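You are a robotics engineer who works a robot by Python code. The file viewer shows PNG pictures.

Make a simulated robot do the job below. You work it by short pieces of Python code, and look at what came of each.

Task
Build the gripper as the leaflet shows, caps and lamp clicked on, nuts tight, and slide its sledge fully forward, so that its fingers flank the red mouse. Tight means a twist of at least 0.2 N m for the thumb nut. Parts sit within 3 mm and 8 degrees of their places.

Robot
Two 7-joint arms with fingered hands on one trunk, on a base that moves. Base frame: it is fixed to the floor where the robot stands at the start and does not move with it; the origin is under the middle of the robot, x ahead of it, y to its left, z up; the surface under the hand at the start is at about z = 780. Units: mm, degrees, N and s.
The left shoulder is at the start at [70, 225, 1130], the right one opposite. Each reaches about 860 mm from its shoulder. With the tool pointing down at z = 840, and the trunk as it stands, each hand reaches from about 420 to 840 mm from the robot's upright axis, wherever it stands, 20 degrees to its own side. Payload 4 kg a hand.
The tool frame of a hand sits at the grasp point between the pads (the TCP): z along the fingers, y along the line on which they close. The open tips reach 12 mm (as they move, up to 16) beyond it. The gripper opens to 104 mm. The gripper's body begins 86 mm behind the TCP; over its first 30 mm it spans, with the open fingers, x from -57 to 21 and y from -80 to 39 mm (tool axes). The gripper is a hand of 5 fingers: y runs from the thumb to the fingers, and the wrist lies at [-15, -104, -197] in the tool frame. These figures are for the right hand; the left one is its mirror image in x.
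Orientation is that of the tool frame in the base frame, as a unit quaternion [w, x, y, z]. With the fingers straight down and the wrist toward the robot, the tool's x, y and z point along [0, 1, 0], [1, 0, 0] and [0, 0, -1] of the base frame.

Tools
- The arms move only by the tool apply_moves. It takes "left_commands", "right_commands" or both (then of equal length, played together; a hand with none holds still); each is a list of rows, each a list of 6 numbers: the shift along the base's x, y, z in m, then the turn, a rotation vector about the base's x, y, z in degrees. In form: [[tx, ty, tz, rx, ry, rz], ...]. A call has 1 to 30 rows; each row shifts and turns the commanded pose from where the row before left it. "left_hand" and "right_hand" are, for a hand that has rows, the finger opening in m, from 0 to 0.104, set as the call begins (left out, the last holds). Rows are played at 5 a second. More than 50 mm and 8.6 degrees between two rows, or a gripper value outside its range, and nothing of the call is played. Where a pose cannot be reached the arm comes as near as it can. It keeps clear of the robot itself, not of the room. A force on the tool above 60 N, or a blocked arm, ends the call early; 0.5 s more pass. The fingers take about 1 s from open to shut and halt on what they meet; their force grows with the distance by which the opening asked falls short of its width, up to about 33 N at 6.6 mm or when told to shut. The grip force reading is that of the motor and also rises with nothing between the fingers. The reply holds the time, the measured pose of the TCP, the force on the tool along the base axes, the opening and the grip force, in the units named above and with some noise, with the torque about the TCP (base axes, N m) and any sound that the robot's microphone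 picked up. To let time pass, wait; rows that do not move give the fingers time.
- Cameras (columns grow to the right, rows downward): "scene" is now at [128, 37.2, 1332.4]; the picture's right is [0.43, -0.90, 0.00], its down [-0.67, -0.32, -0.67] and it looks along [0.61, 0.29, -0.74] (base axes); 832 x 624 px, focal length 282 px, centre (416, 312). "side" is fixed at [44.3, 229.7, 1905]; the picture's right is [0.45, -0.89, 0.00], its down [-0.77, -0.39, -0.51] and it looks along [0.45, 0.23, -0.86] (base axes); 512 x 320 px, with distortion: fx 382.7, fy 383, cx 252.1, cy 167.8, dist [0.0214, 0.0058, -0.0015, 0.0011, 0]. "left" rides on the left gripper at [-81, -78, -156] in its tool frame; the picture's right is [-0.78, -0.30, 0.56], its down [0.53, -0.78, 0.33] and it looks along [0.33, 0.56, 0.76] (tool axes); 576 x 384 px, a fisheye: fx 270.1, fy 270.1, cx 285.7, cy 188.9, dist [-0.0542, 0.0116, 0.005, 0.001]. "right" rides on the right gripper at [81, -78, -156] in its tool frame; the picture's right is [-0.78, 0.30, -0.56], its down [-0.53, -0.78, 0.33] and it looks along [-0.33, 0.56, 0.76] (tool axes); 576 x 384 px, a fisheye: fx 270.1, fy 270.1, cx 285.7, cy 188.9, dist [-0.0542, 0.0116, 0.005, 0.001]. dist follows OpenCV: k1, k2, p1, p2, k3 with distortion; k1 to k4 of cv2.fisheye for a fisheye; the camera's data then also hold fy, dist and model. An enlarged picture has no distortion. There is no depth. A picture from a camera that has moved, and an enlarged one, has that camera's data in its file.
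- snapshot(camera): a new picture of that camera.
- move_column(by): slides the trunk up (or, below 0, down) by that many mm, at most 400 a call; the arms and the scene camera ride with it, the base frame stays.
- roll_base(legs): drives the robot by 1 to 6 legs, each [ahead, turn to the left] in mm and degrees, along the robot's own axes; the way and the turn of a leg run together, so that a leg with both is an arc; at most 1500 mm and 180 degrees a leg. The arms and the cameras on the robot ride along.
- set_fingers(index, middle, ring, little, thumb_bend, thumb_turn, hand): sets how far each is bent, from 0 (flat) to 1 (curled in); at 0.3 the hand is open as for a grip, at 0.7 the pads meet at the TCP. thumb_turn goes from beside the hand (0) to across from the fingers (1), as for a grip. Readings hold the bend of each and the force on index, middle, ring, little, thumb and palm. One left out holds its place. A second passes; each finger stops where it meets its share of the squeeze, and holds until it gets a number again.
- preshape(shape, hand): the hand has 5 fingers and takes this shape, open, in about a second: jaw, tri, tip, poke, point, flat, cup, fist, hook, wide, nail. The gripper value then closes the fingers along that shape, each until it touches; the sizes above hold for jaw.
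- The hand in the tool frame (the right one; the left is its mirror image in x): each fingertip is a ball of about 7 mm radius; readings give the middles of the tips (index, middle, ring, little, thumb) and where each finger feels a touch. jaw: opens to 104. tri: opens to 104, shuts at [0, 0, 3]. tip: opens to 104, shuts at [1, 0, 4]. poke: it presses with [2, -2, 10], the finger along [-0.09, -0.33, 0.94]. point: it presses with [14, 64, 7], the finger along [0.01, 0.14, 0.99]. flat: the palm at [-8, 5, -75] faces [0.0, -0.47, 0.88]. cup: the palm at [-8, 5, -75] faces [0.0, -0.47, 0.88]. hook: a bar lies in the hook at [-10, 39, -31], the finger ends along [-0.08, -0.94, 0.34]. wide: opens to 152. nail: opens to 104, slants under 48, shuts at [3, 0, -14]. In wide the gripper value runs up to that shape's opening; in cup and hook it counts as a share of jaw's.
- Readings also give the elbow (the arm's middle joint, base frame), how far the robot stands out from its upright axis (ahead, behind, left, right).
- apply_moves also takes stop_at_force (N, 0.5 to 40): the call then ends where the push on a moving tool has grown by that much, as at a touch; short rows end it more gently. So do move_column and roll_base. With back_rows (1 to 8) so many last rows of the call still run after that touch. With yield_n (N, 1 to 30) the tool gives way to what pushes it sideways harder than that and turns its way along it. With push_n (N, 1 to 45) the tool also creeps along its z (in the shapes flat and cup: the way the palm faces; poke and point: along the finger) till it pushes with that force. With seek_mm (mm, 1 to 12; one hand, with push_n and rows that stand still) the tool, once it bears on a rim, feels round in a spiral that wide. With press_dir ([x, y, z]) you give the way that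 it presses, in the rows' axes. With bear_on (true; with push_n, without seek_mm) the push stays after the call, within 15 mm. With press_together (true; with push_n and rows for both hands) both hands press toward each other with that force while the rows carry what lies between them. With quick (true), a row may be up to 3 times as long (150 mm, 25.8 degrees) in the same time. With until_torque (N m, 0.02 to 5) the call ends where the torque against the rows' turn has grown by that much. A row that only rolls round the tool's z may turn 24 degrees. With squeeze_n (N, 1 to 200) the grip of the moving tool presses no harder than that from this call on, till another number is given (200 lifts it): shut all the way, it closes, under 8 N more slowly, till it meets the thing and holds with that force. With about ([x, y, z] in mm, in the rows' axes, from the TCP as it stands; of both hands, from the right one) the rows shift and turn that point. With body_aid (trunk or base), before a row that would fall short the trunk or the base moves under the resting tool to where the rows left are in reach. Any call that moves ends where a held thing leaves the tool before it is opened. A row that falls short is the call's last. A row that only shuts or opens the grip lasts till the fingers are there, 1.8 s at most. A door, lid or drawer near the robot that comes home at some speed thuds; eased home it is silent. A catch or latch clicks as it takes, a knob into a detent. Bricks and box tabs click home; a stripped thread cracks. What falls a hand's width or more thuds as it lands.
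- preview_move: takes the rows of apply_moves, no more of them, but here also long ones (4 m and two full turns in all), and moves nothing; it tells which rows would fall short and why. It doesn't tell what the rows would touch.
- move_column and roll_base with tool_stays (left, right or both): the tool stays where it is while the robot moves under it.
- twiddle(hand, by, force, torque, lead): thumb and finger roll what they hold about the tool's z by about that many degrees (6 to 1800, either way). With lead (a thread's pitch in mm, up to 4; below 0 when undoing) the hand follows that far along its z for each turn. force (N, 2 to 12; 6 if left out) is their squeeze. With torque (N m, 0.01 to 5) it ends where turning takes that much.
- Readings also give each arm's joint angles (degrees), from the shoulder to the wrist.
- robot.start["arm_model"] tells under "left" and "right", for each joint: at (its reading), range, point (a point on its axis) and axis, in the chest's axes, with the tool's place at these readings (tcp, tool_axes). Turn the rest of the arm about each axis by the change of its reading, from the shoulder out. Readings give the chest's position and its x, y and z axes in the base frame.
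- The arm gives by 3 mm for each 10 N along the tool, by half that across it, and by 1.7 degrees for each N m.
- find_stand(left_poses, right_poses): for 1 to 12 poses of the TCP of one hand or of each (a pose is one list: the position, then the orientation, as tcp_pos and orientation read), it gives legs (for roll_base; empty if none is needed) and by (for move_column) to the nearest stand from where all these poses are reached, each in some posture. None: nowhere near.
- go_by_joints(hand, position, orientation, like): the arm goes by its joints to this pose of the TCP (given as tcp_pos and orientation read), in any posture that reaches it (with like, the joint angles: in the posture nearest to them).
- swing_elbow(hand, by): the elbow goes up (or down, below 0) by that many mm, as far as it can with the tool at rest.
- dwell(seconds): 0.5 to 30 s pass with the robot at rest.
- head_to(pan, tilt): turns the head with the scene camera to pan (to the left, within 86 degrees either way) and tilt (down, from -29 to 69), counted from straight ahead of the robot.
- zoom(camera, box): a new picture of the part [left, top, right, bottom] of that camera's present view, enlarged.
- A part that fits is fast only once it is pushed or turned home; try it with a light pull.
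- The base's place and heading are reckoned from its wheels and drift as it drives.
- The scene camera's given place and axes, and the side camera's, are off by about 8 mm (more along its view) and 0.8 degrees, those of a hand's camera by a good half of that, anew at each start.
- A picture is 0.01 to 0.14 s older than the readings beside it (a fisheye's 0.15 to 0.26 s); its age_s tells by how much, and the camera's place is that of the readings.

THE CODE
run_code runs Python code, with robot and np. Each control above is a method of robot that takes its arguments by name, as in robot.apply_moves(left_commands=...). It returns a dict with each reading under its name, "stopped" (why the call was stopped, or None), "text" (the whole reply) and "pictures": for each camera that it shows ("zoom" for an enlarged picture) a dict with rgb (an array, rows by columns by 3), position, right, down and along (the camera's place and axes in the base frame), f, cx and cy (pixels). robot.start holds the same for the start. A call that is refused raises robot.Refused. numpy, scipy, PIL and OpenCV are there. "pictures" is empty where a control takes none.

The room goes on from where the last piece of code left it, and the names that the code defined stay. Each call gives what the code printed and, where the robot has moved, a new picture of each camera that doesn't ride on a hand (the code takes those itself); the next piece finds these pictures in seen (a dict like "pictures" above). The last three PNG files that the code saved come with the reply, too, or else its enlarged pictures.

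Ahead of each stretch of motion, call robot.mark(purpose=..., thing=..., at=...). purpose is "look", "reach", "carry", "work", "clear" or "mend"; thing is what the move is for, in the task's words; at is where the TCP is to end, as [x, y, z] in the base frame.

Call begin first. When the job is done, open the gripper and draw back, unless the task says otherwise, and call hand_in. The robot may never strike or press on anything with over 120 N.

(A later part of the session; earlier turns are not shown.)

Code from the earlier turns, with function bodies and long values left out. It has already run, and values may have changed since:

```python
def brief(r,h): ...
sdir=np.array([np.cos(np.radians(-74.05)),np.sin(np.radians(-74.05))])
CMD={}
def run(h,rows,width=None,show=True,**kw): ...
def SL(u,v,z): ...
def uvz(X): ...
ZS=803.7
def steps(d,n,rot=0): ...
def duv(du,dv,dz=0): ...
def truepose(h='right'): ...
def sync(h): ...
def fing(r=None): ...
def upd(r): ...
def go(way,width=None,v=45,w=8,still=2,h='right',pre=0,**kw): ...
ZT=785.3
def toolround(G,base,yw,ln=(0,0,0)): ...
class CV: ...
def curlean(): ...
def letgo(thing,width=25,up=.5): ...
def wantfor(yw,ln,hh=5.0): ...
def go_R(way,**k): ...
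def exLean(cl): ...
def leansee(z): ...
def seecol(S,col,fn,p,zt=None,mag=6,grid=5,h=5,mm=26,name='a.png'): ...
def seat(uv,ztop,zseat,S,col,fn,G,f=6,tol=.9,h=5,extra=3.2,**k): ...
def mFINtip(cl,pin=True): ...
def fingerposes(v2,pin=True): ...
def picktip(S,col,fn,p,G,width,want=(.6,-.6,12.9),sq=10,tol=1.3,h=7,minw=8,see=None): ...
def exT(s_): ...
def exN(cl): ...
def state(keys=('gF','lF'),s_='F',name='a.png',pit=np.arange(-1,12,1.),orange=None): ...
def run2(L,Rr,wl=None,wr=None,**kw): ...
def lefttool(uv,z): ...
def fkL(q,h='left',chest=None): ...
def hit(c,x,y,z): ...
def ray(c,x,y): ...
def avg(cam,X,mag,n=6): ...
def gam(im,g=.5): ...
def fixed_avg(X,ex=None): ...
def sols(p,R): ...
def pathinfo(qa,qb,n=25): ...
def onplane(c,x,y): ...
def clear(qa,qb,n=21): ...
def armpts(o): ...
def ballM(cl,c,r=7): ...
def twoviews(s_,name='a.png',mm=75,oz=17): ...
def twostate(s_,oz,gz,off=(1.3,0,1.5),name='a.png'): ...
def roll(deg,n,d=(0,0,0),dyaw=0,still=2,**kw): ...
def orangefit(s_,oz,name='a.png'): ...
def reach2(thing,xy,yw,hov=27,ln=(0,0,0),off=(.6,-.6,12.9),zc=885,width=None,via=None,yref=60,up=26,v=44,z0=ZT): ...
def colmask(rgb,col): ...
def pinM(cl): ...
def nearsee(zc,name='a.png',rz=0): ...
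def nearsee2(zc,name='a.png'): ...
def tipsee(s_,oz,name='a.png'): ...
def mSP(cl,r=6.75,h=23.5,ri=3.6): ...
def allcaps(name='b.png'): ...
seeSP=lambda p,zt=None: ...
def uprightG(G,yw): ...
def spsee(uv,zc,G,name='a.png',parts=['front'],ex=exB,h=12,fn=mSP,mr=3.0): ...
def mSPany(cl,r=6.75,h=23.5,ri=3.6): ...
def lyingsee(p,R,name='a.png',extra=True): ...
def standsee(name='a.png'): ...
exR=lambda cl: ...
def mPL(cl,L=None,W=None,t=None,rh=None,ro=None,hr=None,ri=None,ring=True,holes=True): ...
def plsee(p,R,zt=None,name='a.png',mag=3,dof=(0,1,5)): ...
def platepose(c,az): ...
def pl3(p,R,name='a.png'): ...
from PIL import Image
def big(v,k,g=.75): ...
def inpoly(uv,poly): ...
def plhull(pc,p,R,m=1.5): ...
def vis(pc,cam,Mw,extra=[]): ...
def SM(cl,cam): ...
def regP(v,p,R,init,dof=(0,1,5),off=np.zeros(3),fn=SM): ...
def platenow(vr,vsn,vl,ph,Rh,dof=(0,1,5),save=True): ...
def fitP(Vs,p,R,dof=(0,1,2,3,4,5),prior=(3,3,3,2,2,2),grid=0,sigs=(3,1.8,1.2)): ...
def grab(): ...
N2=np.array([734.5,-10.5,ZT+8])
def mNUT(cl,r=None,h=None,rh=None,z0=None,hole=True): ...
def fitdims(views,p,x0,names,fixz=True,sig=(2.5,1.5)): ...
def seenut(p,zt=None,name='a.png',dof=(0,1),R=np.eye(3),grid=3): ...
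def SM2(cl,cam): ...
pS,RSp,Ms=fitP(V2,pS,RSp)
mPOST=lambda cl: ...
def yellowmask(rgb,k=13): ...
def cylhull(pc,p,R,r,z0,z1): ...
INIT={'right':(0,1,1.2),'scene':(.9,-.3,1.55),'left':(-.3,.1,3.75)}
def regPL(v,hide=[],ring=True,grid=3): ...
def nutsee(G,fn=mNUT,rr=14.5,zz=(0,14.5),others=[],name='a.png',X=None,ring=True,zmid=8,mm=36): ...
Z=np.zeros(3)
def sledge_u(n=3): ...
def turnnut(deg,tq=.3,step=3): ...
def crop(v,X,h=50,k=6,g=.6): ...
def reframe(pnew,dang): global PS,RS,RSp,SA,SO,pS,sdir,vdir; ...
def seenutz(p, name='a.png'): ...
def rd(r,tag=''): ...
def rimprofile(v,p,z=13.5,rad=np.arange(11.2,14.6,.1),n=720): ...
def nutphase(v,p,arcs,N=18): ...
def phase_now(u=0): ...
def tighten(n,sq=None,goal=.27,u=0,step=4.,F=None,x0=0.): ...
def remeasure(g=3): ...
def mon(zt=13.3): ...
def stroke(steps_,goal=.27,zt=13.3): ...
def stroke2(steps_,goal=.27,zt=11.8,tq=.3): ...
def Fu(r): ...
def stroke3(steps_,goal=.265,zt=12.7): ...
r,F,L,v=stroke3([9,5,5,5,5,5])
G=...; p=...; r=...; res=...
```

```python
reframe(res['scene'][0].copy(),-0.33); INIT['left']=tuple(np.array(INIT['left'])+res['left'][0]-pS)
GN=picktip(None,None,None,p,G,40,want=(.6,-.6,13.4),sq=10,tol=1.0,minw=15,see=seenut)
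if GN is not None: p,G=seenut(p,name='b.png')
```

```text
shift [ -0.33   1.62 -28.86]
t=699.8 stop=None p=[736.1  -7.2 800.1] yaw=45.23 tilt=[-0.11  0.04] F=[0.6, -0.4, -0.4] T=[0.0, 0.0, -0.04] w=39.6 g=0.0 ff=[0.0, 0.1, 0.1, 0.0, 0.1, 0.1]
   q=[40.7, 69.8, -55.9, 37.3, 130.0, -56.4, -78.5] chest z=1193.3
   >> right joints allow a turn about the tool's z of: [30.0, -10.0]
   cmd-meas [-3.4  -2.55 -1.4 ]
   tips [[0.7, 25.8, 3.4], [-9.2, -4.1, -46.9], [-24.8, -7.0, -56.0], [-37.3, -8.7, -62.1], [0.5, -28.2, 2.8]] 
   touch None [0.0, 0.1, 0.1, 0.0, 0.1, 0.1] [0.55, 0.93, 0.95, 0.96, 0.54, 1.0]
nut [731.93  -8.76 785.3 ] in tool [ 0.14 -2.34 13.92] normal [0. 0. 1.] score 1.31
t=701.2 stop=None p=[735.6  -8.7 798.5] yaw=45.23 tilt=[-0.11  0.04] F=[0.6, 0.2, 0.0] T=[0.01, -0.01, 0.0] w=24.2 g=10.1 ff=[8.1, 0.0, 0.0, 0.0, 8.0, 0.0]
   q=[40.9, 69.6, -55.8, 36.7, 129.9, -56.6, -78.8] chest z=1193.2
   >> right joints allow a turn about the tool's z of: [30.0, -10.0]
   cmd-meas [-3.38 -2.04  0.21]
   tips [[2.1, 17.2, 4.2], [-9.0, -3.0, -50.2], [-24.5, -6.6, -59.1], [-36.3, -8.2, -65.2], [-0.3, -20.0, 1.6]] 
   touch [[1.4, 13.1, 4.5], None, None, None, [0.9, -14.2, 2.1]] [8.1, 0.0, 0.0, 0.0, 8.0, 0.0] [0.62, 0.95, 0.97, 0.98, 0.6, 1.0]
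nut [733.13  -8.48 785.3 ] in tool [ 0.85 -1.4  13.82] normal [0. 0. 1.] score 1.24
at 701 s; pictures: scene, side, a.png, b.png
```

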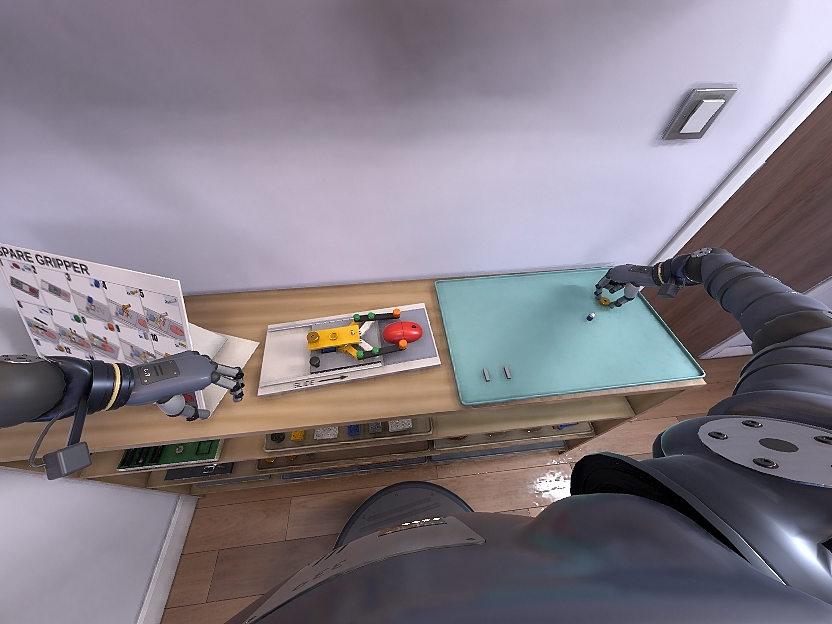

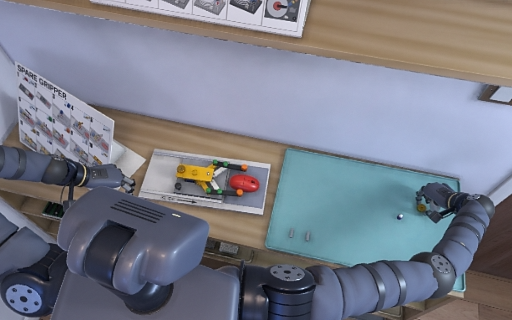

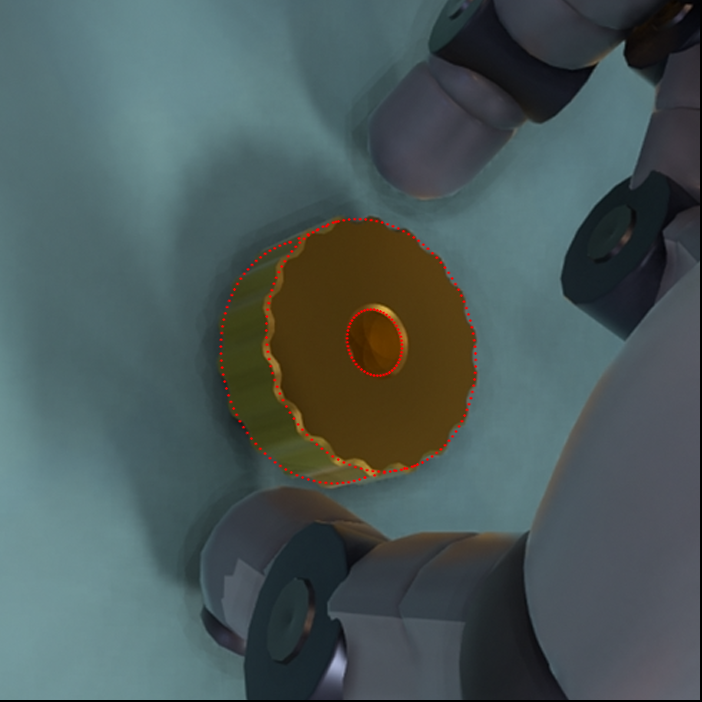

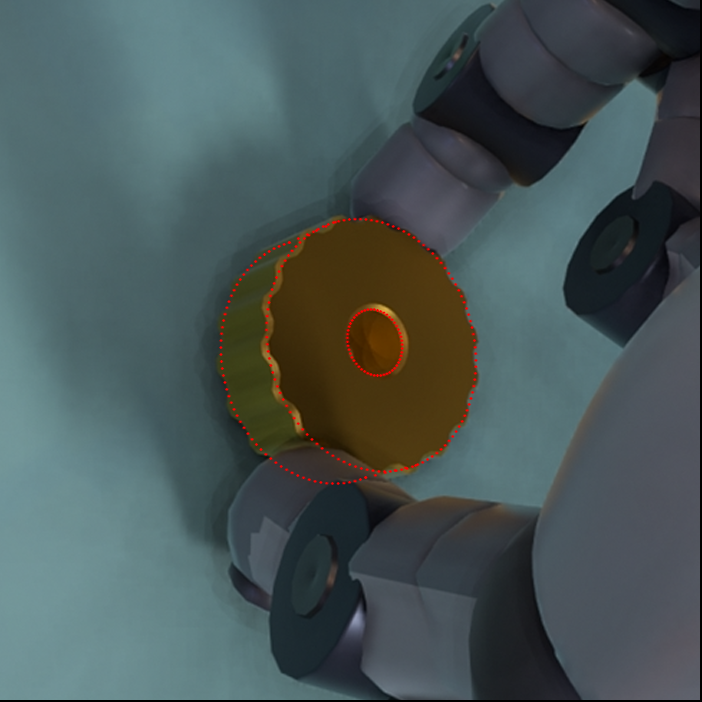

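```python
GN=G; sync('right')
base=SL(87.7,-.3,ZS+1.3+42+5.5)+[-.5,1.2,0]; ywN=106
robot.mark(purpose='carry',thing='thumb nut',at=[float(x) for x in toolround(GN,base-[0,0,15],ywN,np.zeros(3))])
r=run('right',steps(duv(-3,0,24),3)+[[0]*6]); fing()
tq,tR=truepose(); p,G=seenut(tq+tR@GN[0],dof=(0,1,3,4),R=tR@GN[1],grid=1.5)
if r['right_gripper_width']>17 and np.abs(G[0][:2]-GN[0][:2]).max()<1.8:
    GN=((GN[0]+G[0])/2,GN[1])
    tp=toolround(GN,base,ywN,np.zeros(3)); p0=CMD['right'][0]; y0,l0=curlean(); uv0=uvz(p0)
    r=go([(SL(uv0[0]-55,uv0[1]*.95,858),y0+1,Z),(SL(470,uv0[1]*.5,882),62,Z),(SL(200,0,884),94,Z),(tp+duv(24,0,13),ywN-1,Z),(tp+duv(2,0,6),ywN,Z),(tp,ywN,Z)],v=42,w=7,still=3); fing()
    NUT1=(SL(0,0,ZS+29.3),np.eye(3),14.5,0,14)
    uN,RN,Gn,vs=nutsee(GN,others=[NUT1],name='b.png')
```

```text
t=702.2 stop=None p=[733.6  -5.7 824.6] yaw=45.23 tilt=[-0.15 -0.06] F=[0.4, 0.7, -0.1] T=[-0.04, 0.04, -0.01] w=23.1 g=10.1 ff=[8.2, 0.0, 0.0, 0.0, 8.5, 0.1]
   q=[40.9, 73.6, -55.6, 43.1, 128.8, -56.0, -74.5] chest z=1193.2
   >> right joints allow a turn about the tool's z of: [30.0, -10.0]
   cmd-meas [ 0.19  0.5  -1.48]
   tips [[0.0, 17.0, 3.4], [-8.7, -3.7, -58.8], [-24.7, -6.0, -65.1], [-36.6, -6.0, -70.7], [-0.2, -20.3, 2.8]] 
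   touch [[1.1, 13.4, 4.6], None, None, None, [1.3, -13.8, 2.9]] [8.2, 0.0, 0.0, 0.0, 8.5, 0.1] [0.62, 1.0, 1.0, 1.0, 0.6, 1.0]
nut [731.68  -5.7  809.87] in tool [ 1.18 -0.76 13.81] normal [ 0.01 -0.01  1.  ] score 1.35
rows 21 wall 82
t=706.5 stop=None p=[509.6 642.4 868.8] yaw=105.74 tilt=[0.31 0.27] F=[0.2, 0.3, -0.3] T=[0.01, 0.03, -0.02] w=22.2 g=10.0 ff=[8.3, 0.1, 0.1, 0.1, 8.3, 0.0]
   q=[60.7, 24.7, -71.3, 89.5, 79.9, -60.9, -27.5] chest z=1192.9
   >> right joints allow a turn about the tool's z of: [190.0, -140.0]
   cmd-meas [ 2.86  0.13 -2.48]
   tips [[0.0, 17.0, 3.4], [-9.4, -2.6, -58.1], [-25.4, -4.4, -65.5], [-37.0, -5.0, -70.0], [-1.1, -19.4, 2.4]] 
   touch [[0.9, 12.8, 3.7], None, None, None, [0.2, -14.2, 3.5]] [8.3, 0.1, 0.1, 0.1, 8.3, 0.0] [0.62, 1.0, 1.0, 1.0, 0.61, 1.0]
reg [array([-0.17,  1.45,  1.2 ]), array([ 0.9 , -0.3 ,  1.55]), array([-0.78,  1.96,  3.75])]
pred [84.98 -4.16 49.42] [0.01 0.   1.  ]
fit3 [84.75 -3.46 48.96]
fit5 [84.82 -3.74 48.97] [0.   0.03 1.  ] mid [84.83 -3.51 56.96]
in tool [ 0.59 -0.91 14.27] [-0.02  0.01 -1.  ]
at 707 s; pictures: scene, side, a.png, b.png
```

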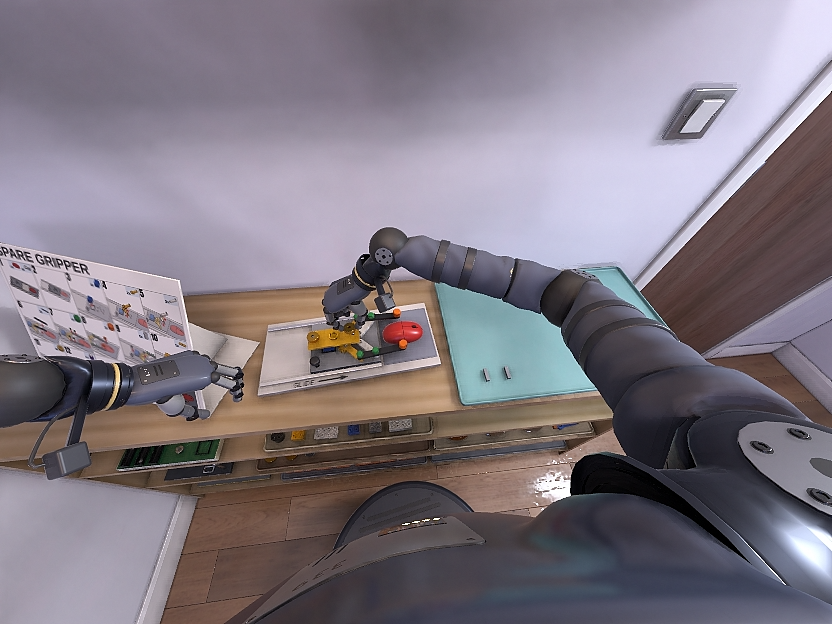

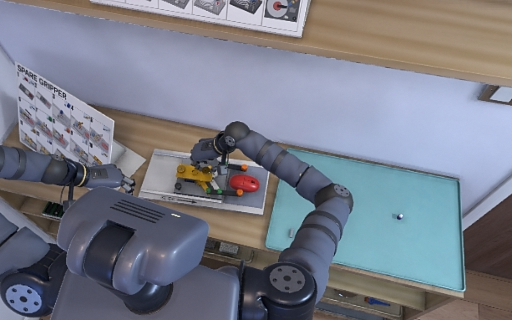

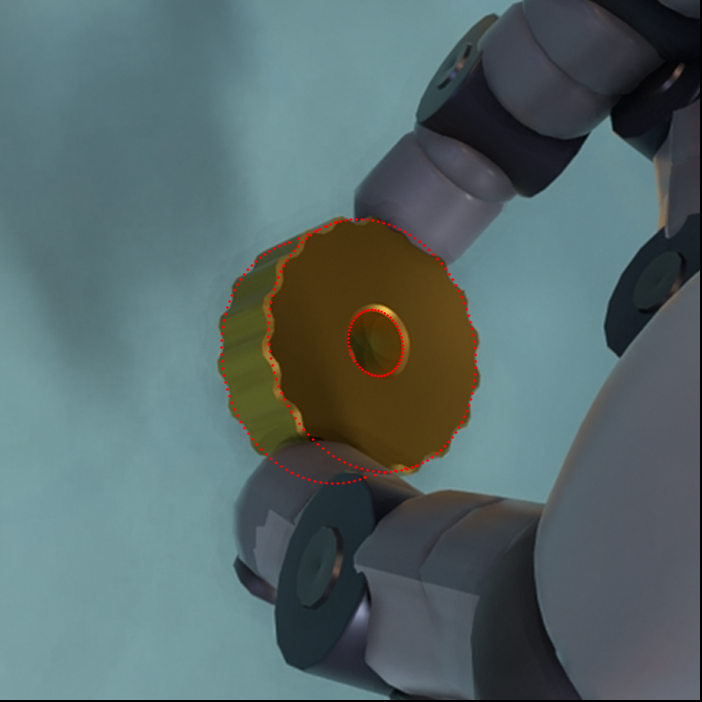

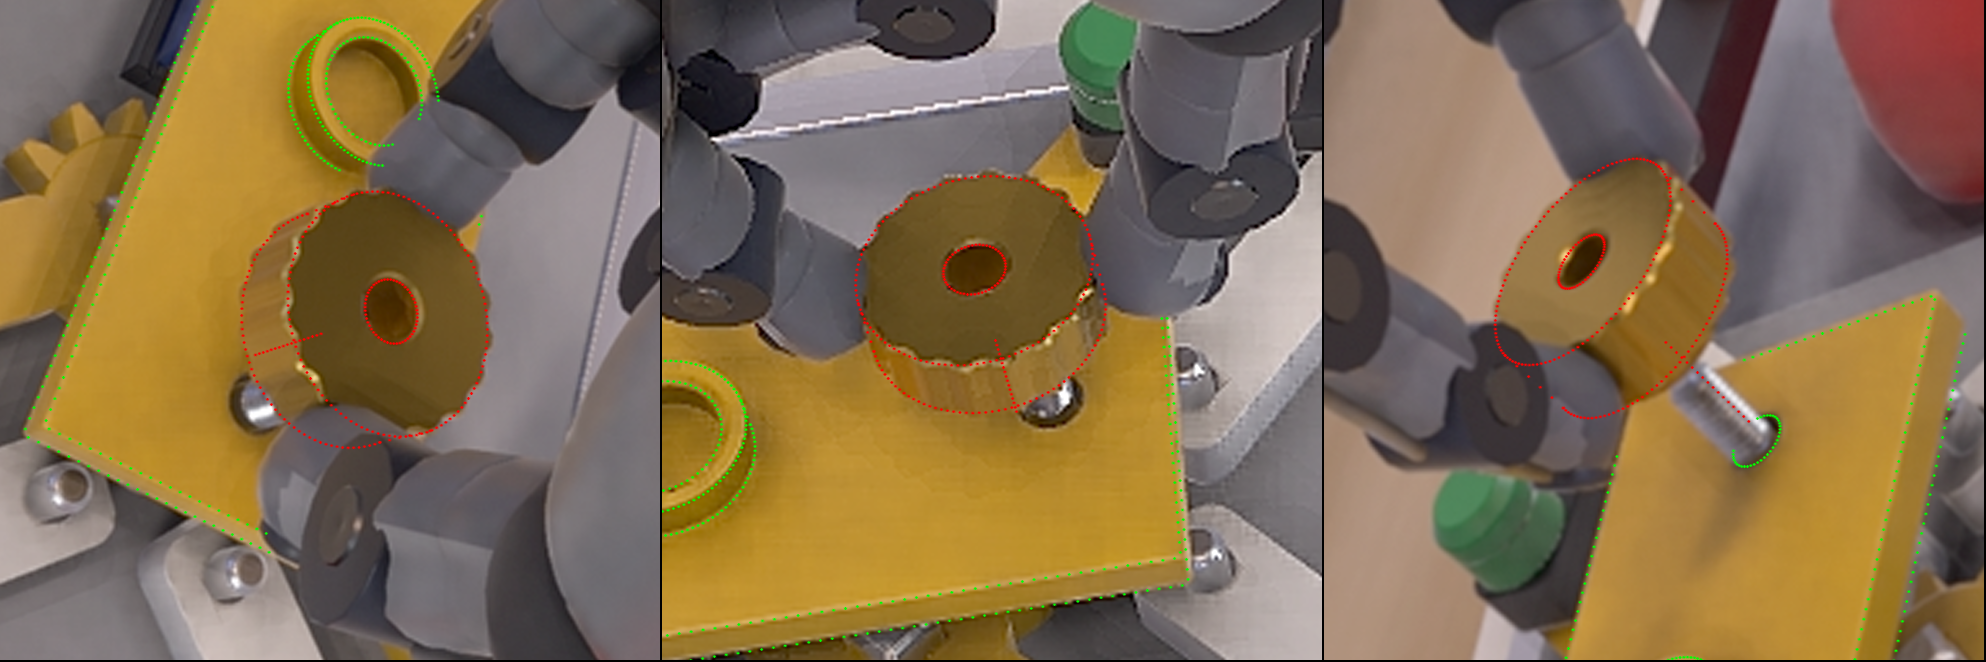

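```python
GN=(np.array([.7,-.9,14.0]),GN[1])
r=run('right',steps(duv(2.5,3.0,-3.3),3)+[[0]*6]*3); fing()
uN,RN,Gn,vs=nutsee(GN,others=[NUT1])
```

```text
t=707.8 stop=None p=[515.2 641.4 865. ] yaw=105.74 tilt=[0.31 0.27] F=[0.0, 0.6, -1.1] T=[0.01, 0.02, -0.01] w=22.2 g=9.6 ff=[8.4, 0.0, 0.0, 0.0, 8.3, 0.0]
   q=[60.4, 24.8, -71.1, 88.4, 80.4, -60.7, -28.9] chest z=1192.9
   >> right joints allow a turn about the tool's z of: [120.0, -140.0]
   cmd-meas [ 0.88 -0.34 -1.98]
   tips [[0.0, 17.0, 3.4], [-9.4, -2.6, -58.1], [-25.4, -4.4, -65.5], [-37.0, -5.0, -70.0], [-1.1, -19.4, 2.4]] 
   touch [[1.4, 12.1, 4.4], None, None, None, [0.0, -13.9, 3.7]] [8.4, 0.0, 0.0, 0.0, 8.3, 0.0] [0.62, 1.0, 1.0, 1.0, 0.61, 1.0]
reg [array([-0.65,  1.57,  1.2 ]), array([ 0.91, -0.35,  1.55]), array([-0.44,  1.62,  3.75])]
pred [88.46  1.02 45.12] [0.01 0.01 1.  ]
fit3 [88.26  1.36 44.69]
fit5 [88.31  1.09 44.71] [0.   0.03 1.  ] mid [88.35  1.29 52.71]
in tool [ 0.63 -0.75 14.41] [-0.02  0.   -1.  ]
at 708 s; pictures: scene, side, a.png
```

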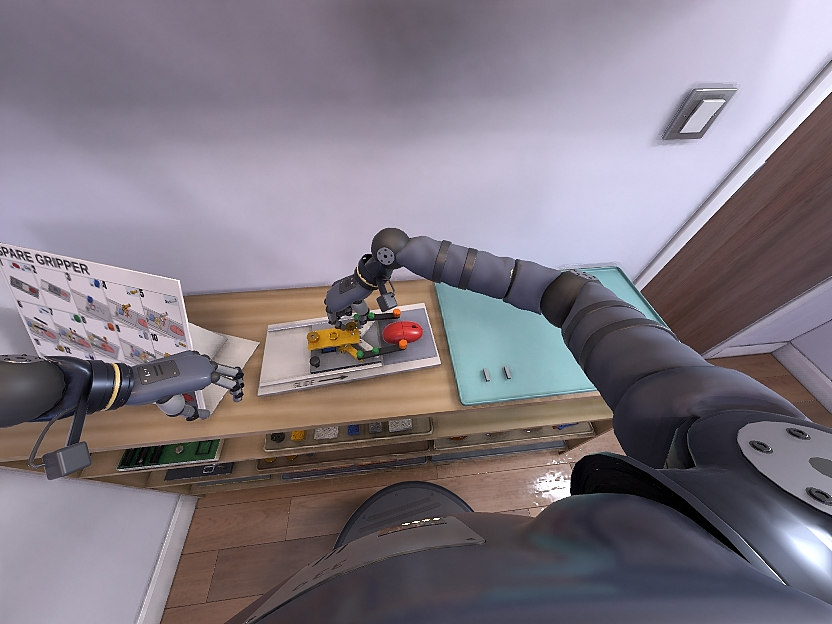

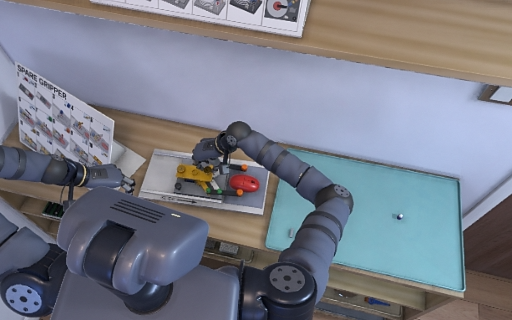

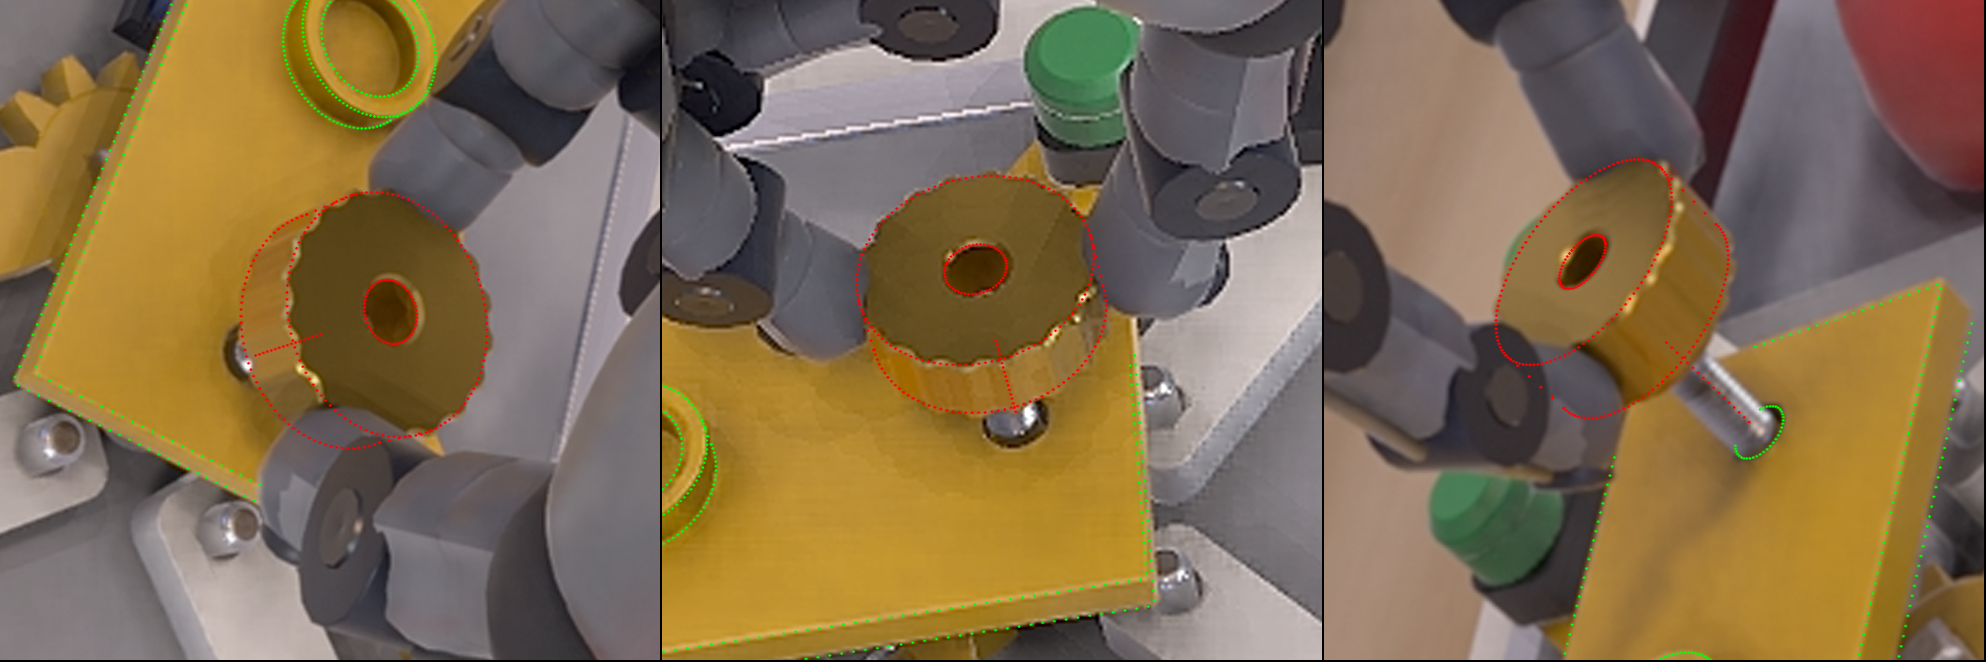

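```python
GN=Gn
z0=truepose()[0][2]
r=run('right',steps(duv(-.25,-.35,-2),1)+steps([0,0,-13],7)+[[0]*6],stop_at_force=2.0); fing(); print('sunk',z0-truepose()[0][2])
uN,RN,Gn,vs=nutsee(GN,others=[NUT1])
```

```text
t=709.8 stop=stopped in row 7 (right hand): the force on the tool changed by as much as was asked; the commanded pose now lies on the row's line, as far along as the tool got p=[515.1 641.8 851.1] yaw=105.74 tilt=[0.31 0.27] F=[-0.9, 1.7, -1.3] T=[0.04, -0.01, 0.02] w=24.1 g=10.4 ff=[9.7, 0.0, 0.0, 0.0, 7.5, 0.0]
   q=[59.4, 24.6, -71.3, 87.6, 80.0, -59.8, -29.9] chest z=1193.5
   >> right joints allow a turn about the tool's z of: [120.0, -140.0]
   >> stopped in row 7 (right hand): the force on the tool changed by as much as was asked; the commanded pose now lies on the row's line, as far along as the tool got
   cmd-meas [-1.27  0.58  0.49]
   tips [[0.5, 17.7, 3.9], [-9.4, -2.6, -58.1], [-25.4, -4.4, -65.5], [-37.0, -5.0, -70.0], [-0.1, -19.0, 2.8]] 
   touch [[0.9, 13.7, 4.3], None, None, None, [0.0, -13.6, 2.0]] [9.7, 0.0, 0.0, 0.0, 7.5, 0.0] [0.61, 1.0, 1.0, 1.0, 0.6, 1.0]
sunk 12.430954844007601
reg [array([-0.85,  1.05,  1.2 ]), array([ 0.78, -0.39,  1.55]), array([ 0.41, -0.  ,  3.75])]
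pred [87.82  1.68 32.28] [0.   0.02 1.  ]
fit3 [87.44  0.94 33.5 ]
fit5 [87.83  0.99 33.45] [-0.03  0.02  1.  ] mid [87.58  1.16 41.44]
in tool [ 1.32 -0.78 13.24] [-0.02  0.04 -1.  ]
at 710 s; pictures: scene, side, a.png
```

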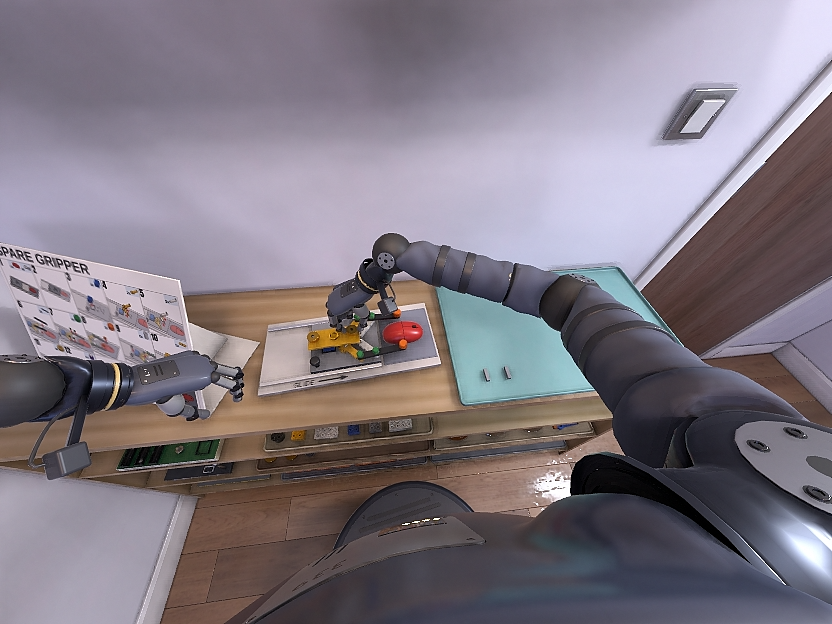

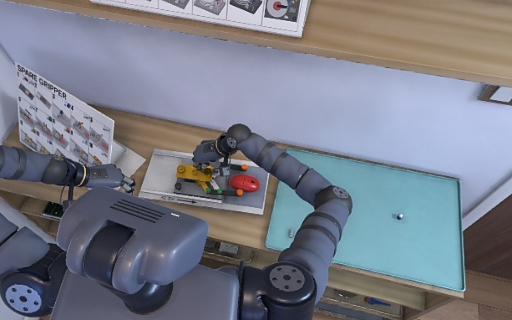

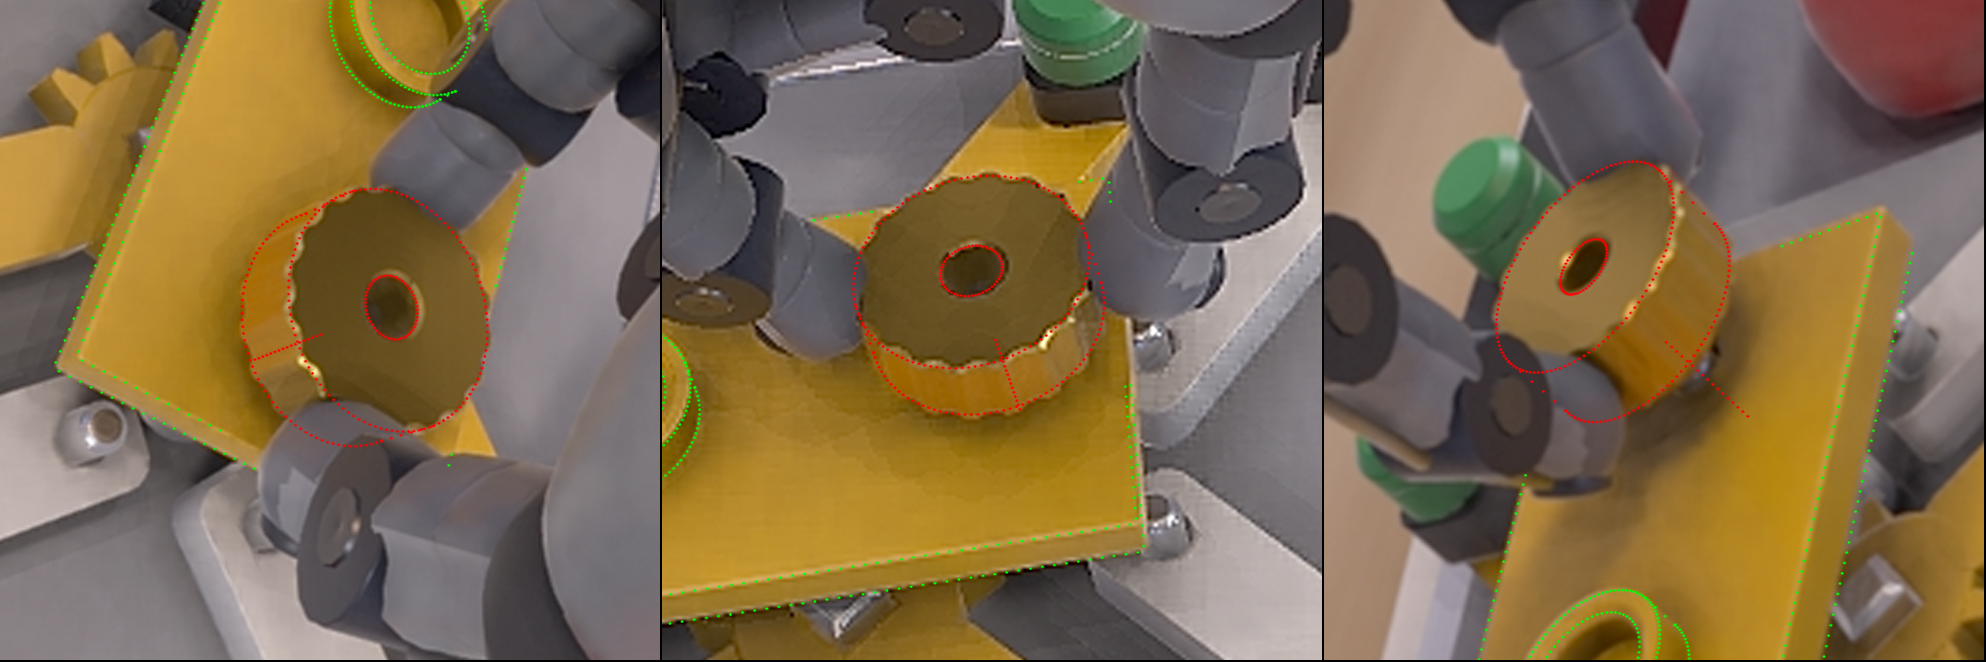

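```python
robot.mark(purpose='work',thing='thumb nut',at=[float(x) for x in truepose()[0]-[0,0,4]])
r=upd(robot.twiddle(hand='right',by=1080,force=6,lead=1.25)); brief(r,'right'); fing(); sync('right')
tq,tR=truepose(); Gg=(tR.T@(SL(87.7,.8,ZS+30)+vs[0][3]-tq),tR.T)
uN,RN,Gn,vs=nutsee(Gg,others=[NUT1])
```

```text
t=767.2 stop=None p=[515.4 640.6 850. ] yaw=105.74 tilt=[0.32 0.16] F=[0.1, 0.4, -0.1] T=[-0.03, -0.03, -0.01] w=29.8 g=0.2 ff=[0.0, 0.0, 0.0, 0.0, 0.0, 0.0]
   q=[59.1, 24.5, -71.4, 87.2, 79.8, -59.6, -30.2] chest z=1193.5
   >> fingers rolled: 1081.0
   >> strokes: 29
   tips [[5.8, 21.4, 3.1], [-8.5, -2.8, -50.9], [-24.9, -6.2, -59.4], [-35.4, -7.6, -65.1], [-6.4, -21.5, 3.3]] 
   touch None [0.0, 0.0, 0.0, 0.0, 0.0, 0.0] [0.58, 0.95, 0.98, 0.99, 0.59, 1.0]
reg [array([-0.97,  0.69,  1.2 ]), array([ 0.86, -0.35,  1.55]), array([0.17, 0.21, 3.75])]
pred [87.4   1.02 30.  ] [-0. -0.  1.]
fit3 [87.66  1.49 29.37]
fit5 [88.    1.53 29.34] [-0.04 -0.01  1.  ] mid [87.7   1.44 37.33]
in tool [ 1.28 -0.14 14.7 ] [ 0.02  0.04 -1.  ]
at 767 s; pictures: scene, side, a.png
```

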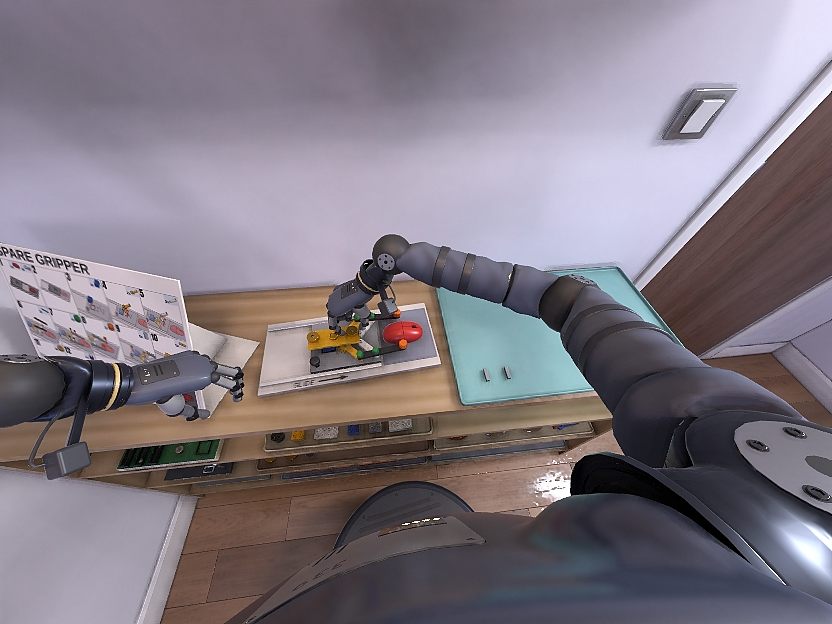

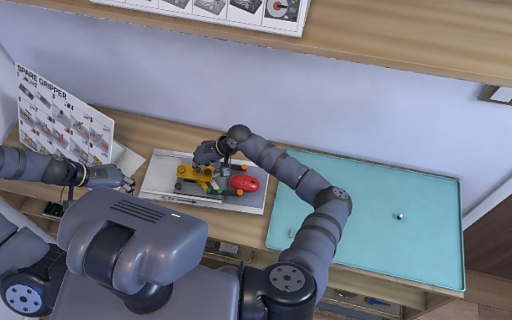

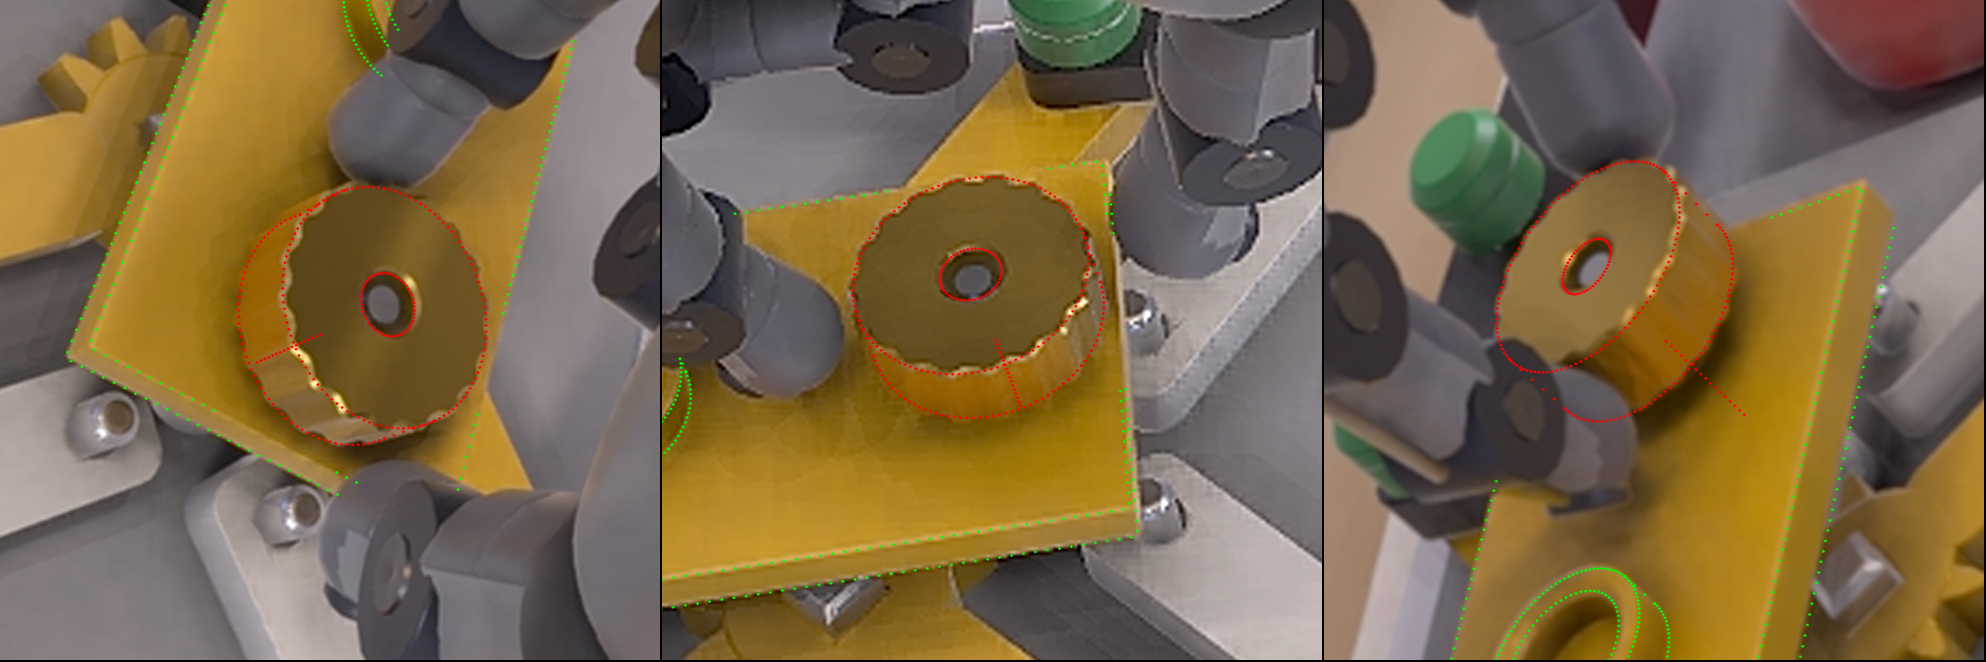

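```python
r=run('right',steps(CMD['right'][1]@np.array([.5,0,1.1]),1),show=False)
ph0=phase_now(88); print(ph0)
r=upd(robot.twiddle(hand='right',by=160,force=9)); brief(r,'right'); fing(); sync('right')
tq,tR=truepose(); Gg=(tR.T@(SL(87.7,.8,ZS+29.3)+vs[0][3]-tq),tR.T)
uN,RN,Gn,vs=nutsee(Gg,others=[NUT1]); print(phase_now(88))
```

```text
(np.float64(3.4), np.float64(0.29))
t=774.8 stop=it turns too hard, or the strokes slip, at about 0.19 N m p=[514.  639.5 848.9] yaw=105.99 tilt=[-0.26  0.2 ] F=[0.4, -0.1, 0.1] T=[0.01, 0.02, 0.01] w=28.6 g=0.0 ff=[0.1, 0.0, 0.0, 0.1, 0.1, 0.0]
   q=[59.2, 24.4, -71.6, 87.3, 79.6, -59.9, -30.1] chest z=1193.5
   >> fingers rolled: 55.0
   >> strokes: 2
   >> stopped: it turns too hard, or the strokes slip, at about 0.19 N m
   tips [[-0.3, 22.7, 4.1], [-8.0, -4.0, -49.7], [-24.9, -5.7, -55.7], [-36.4, -7.0, -62.5], [-0.2, -24.8, 3.1]] 
   touch None [0.1, 0.0, 0.0, 0.1, 0.1, 0.0] [0.57, 0.94, 0.95, 0.96, 0.59, 1.0]
reg [array([-0.86,  0.64,  1.2 ]), array([ 0.87, -0.37,  1.55]), array([-0.06,  0.01,  3.75])]
pred [87.62  0.71 29.3 ] [-0.  0.  1.]
fit3 [87.67  1.22 29.5 ]
fit5 [87.82  1.4  29.55] [-0.02 -0.03  1.  ] mid [87.68  1.15 37.54]
in tool [ 0.2   0.67 13.27] [ 0.03  0.01 -1.  ]
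(np.float64(9.9), np.float64(0.31))
at 775 s; pictures: scene, side, a.png
```

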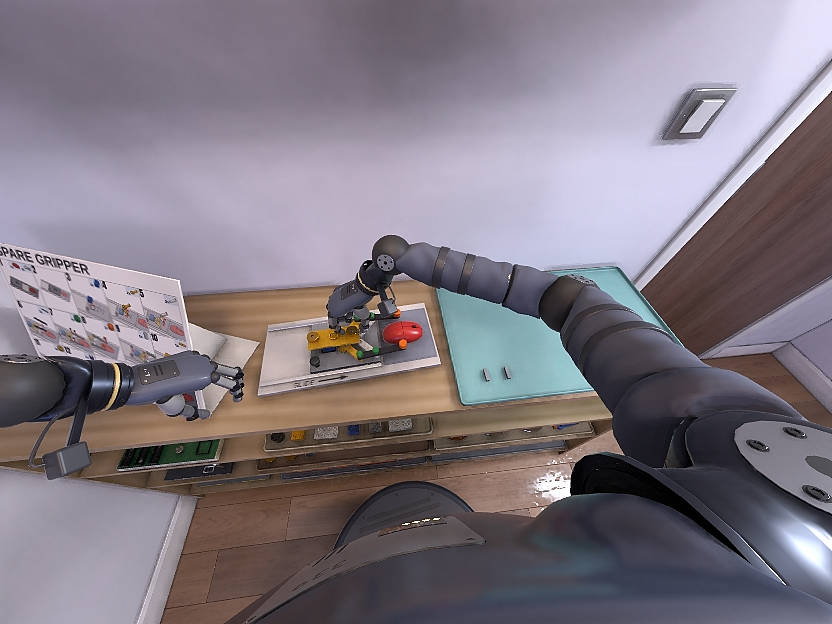

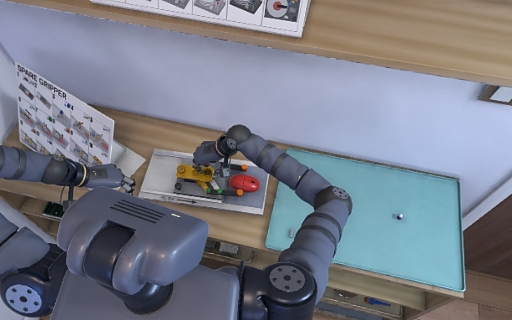

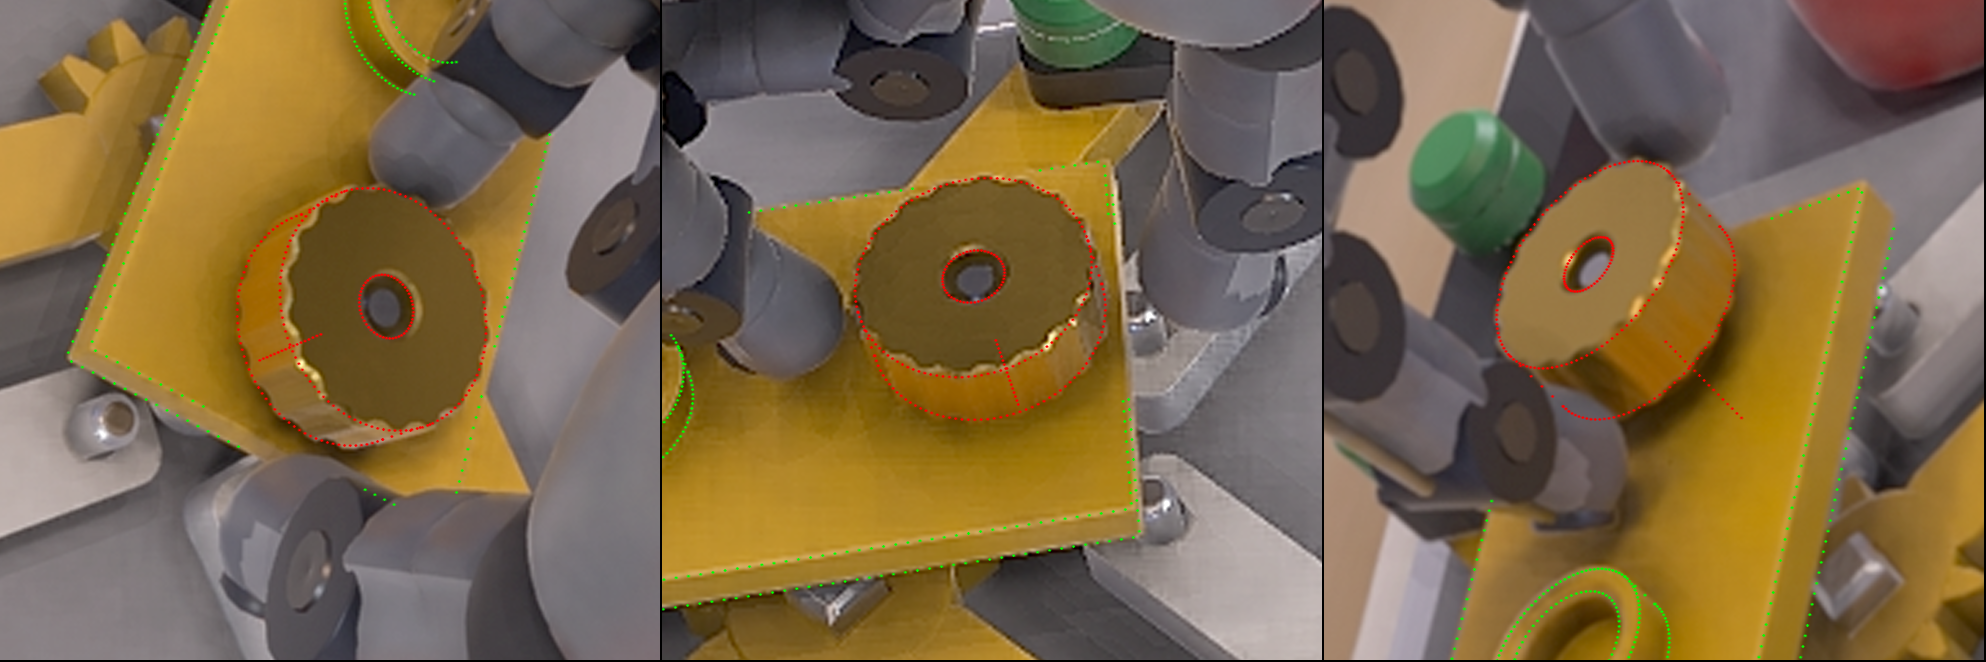

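```python
r=upd(robot.twiddle(hand='right',by=80,force=12)); brief(r,'right'); fing(); sync('right')
tq,tR=truepose(); Gg=(tR.T@(SL(87.7,.8,ZS+29.3)+vs[0][3]-tq),tR.T)
uN,RN,Gn,vs=nutsee(Gg,others=[NUT1]); print(phase_now(88))
```

```text
t=781.7 stop=it turns too hard, or the strokes slip, at about 0.20 N m p=[514.1 639.9 848.8] yaw=105.99 tilt=[-0.26  0.2 ] F=[-0.4, 0.1, 0.4] T=[-0.01, 0.07, 0.01] w=32.6 g=0.1 ff=[0.1, 0.1, 0.0, 0.1, 0.0, 0.0]
   q=[59.2, 24.4, -71.6, 87.2, 79.6, -59.9, -30.1] chest z=1193.5
   >> fingers rolled: 52.0
   >> strokes: 2
   >> stopped: it turns too hard, or the strokes slip, at about 0.20 N m
   tips [[0.5, 23.3, 4.1], [-8.8, -4.1, -49.7], [-25.0, -6.7, -57.6], [-35.8, -7.6, -65.3], [-0.5, -23.3, 2.0]] 
   touch None [0.1, 0.1, 0.0, 0.1, 0.0, 0.0] [0.57, 0.95, 0.97, 0.99, 0.57, 1.0]
reg [array([-0.86,  0.5 ,  1.2 ]), array([ 0.85, -0.43,  1.55]), array([-0.06,  0.01,  3.75])]
pred [87.57  0.84 29.3 ] [0. 0. 1.]
fit3 [87.68  1.27 29.46]
fit5 [87.67  1.39 29.57] [-0.01 -0.03  1.  ] mid [87.58  1.13 37.57]
in tool [ 0.35  0.38 13.27] [ 0.03  0.01 -1.  ]
(np.float64(8.8), np.float64(0.3))
at 782 s; pictures: scene, side, a.png
```

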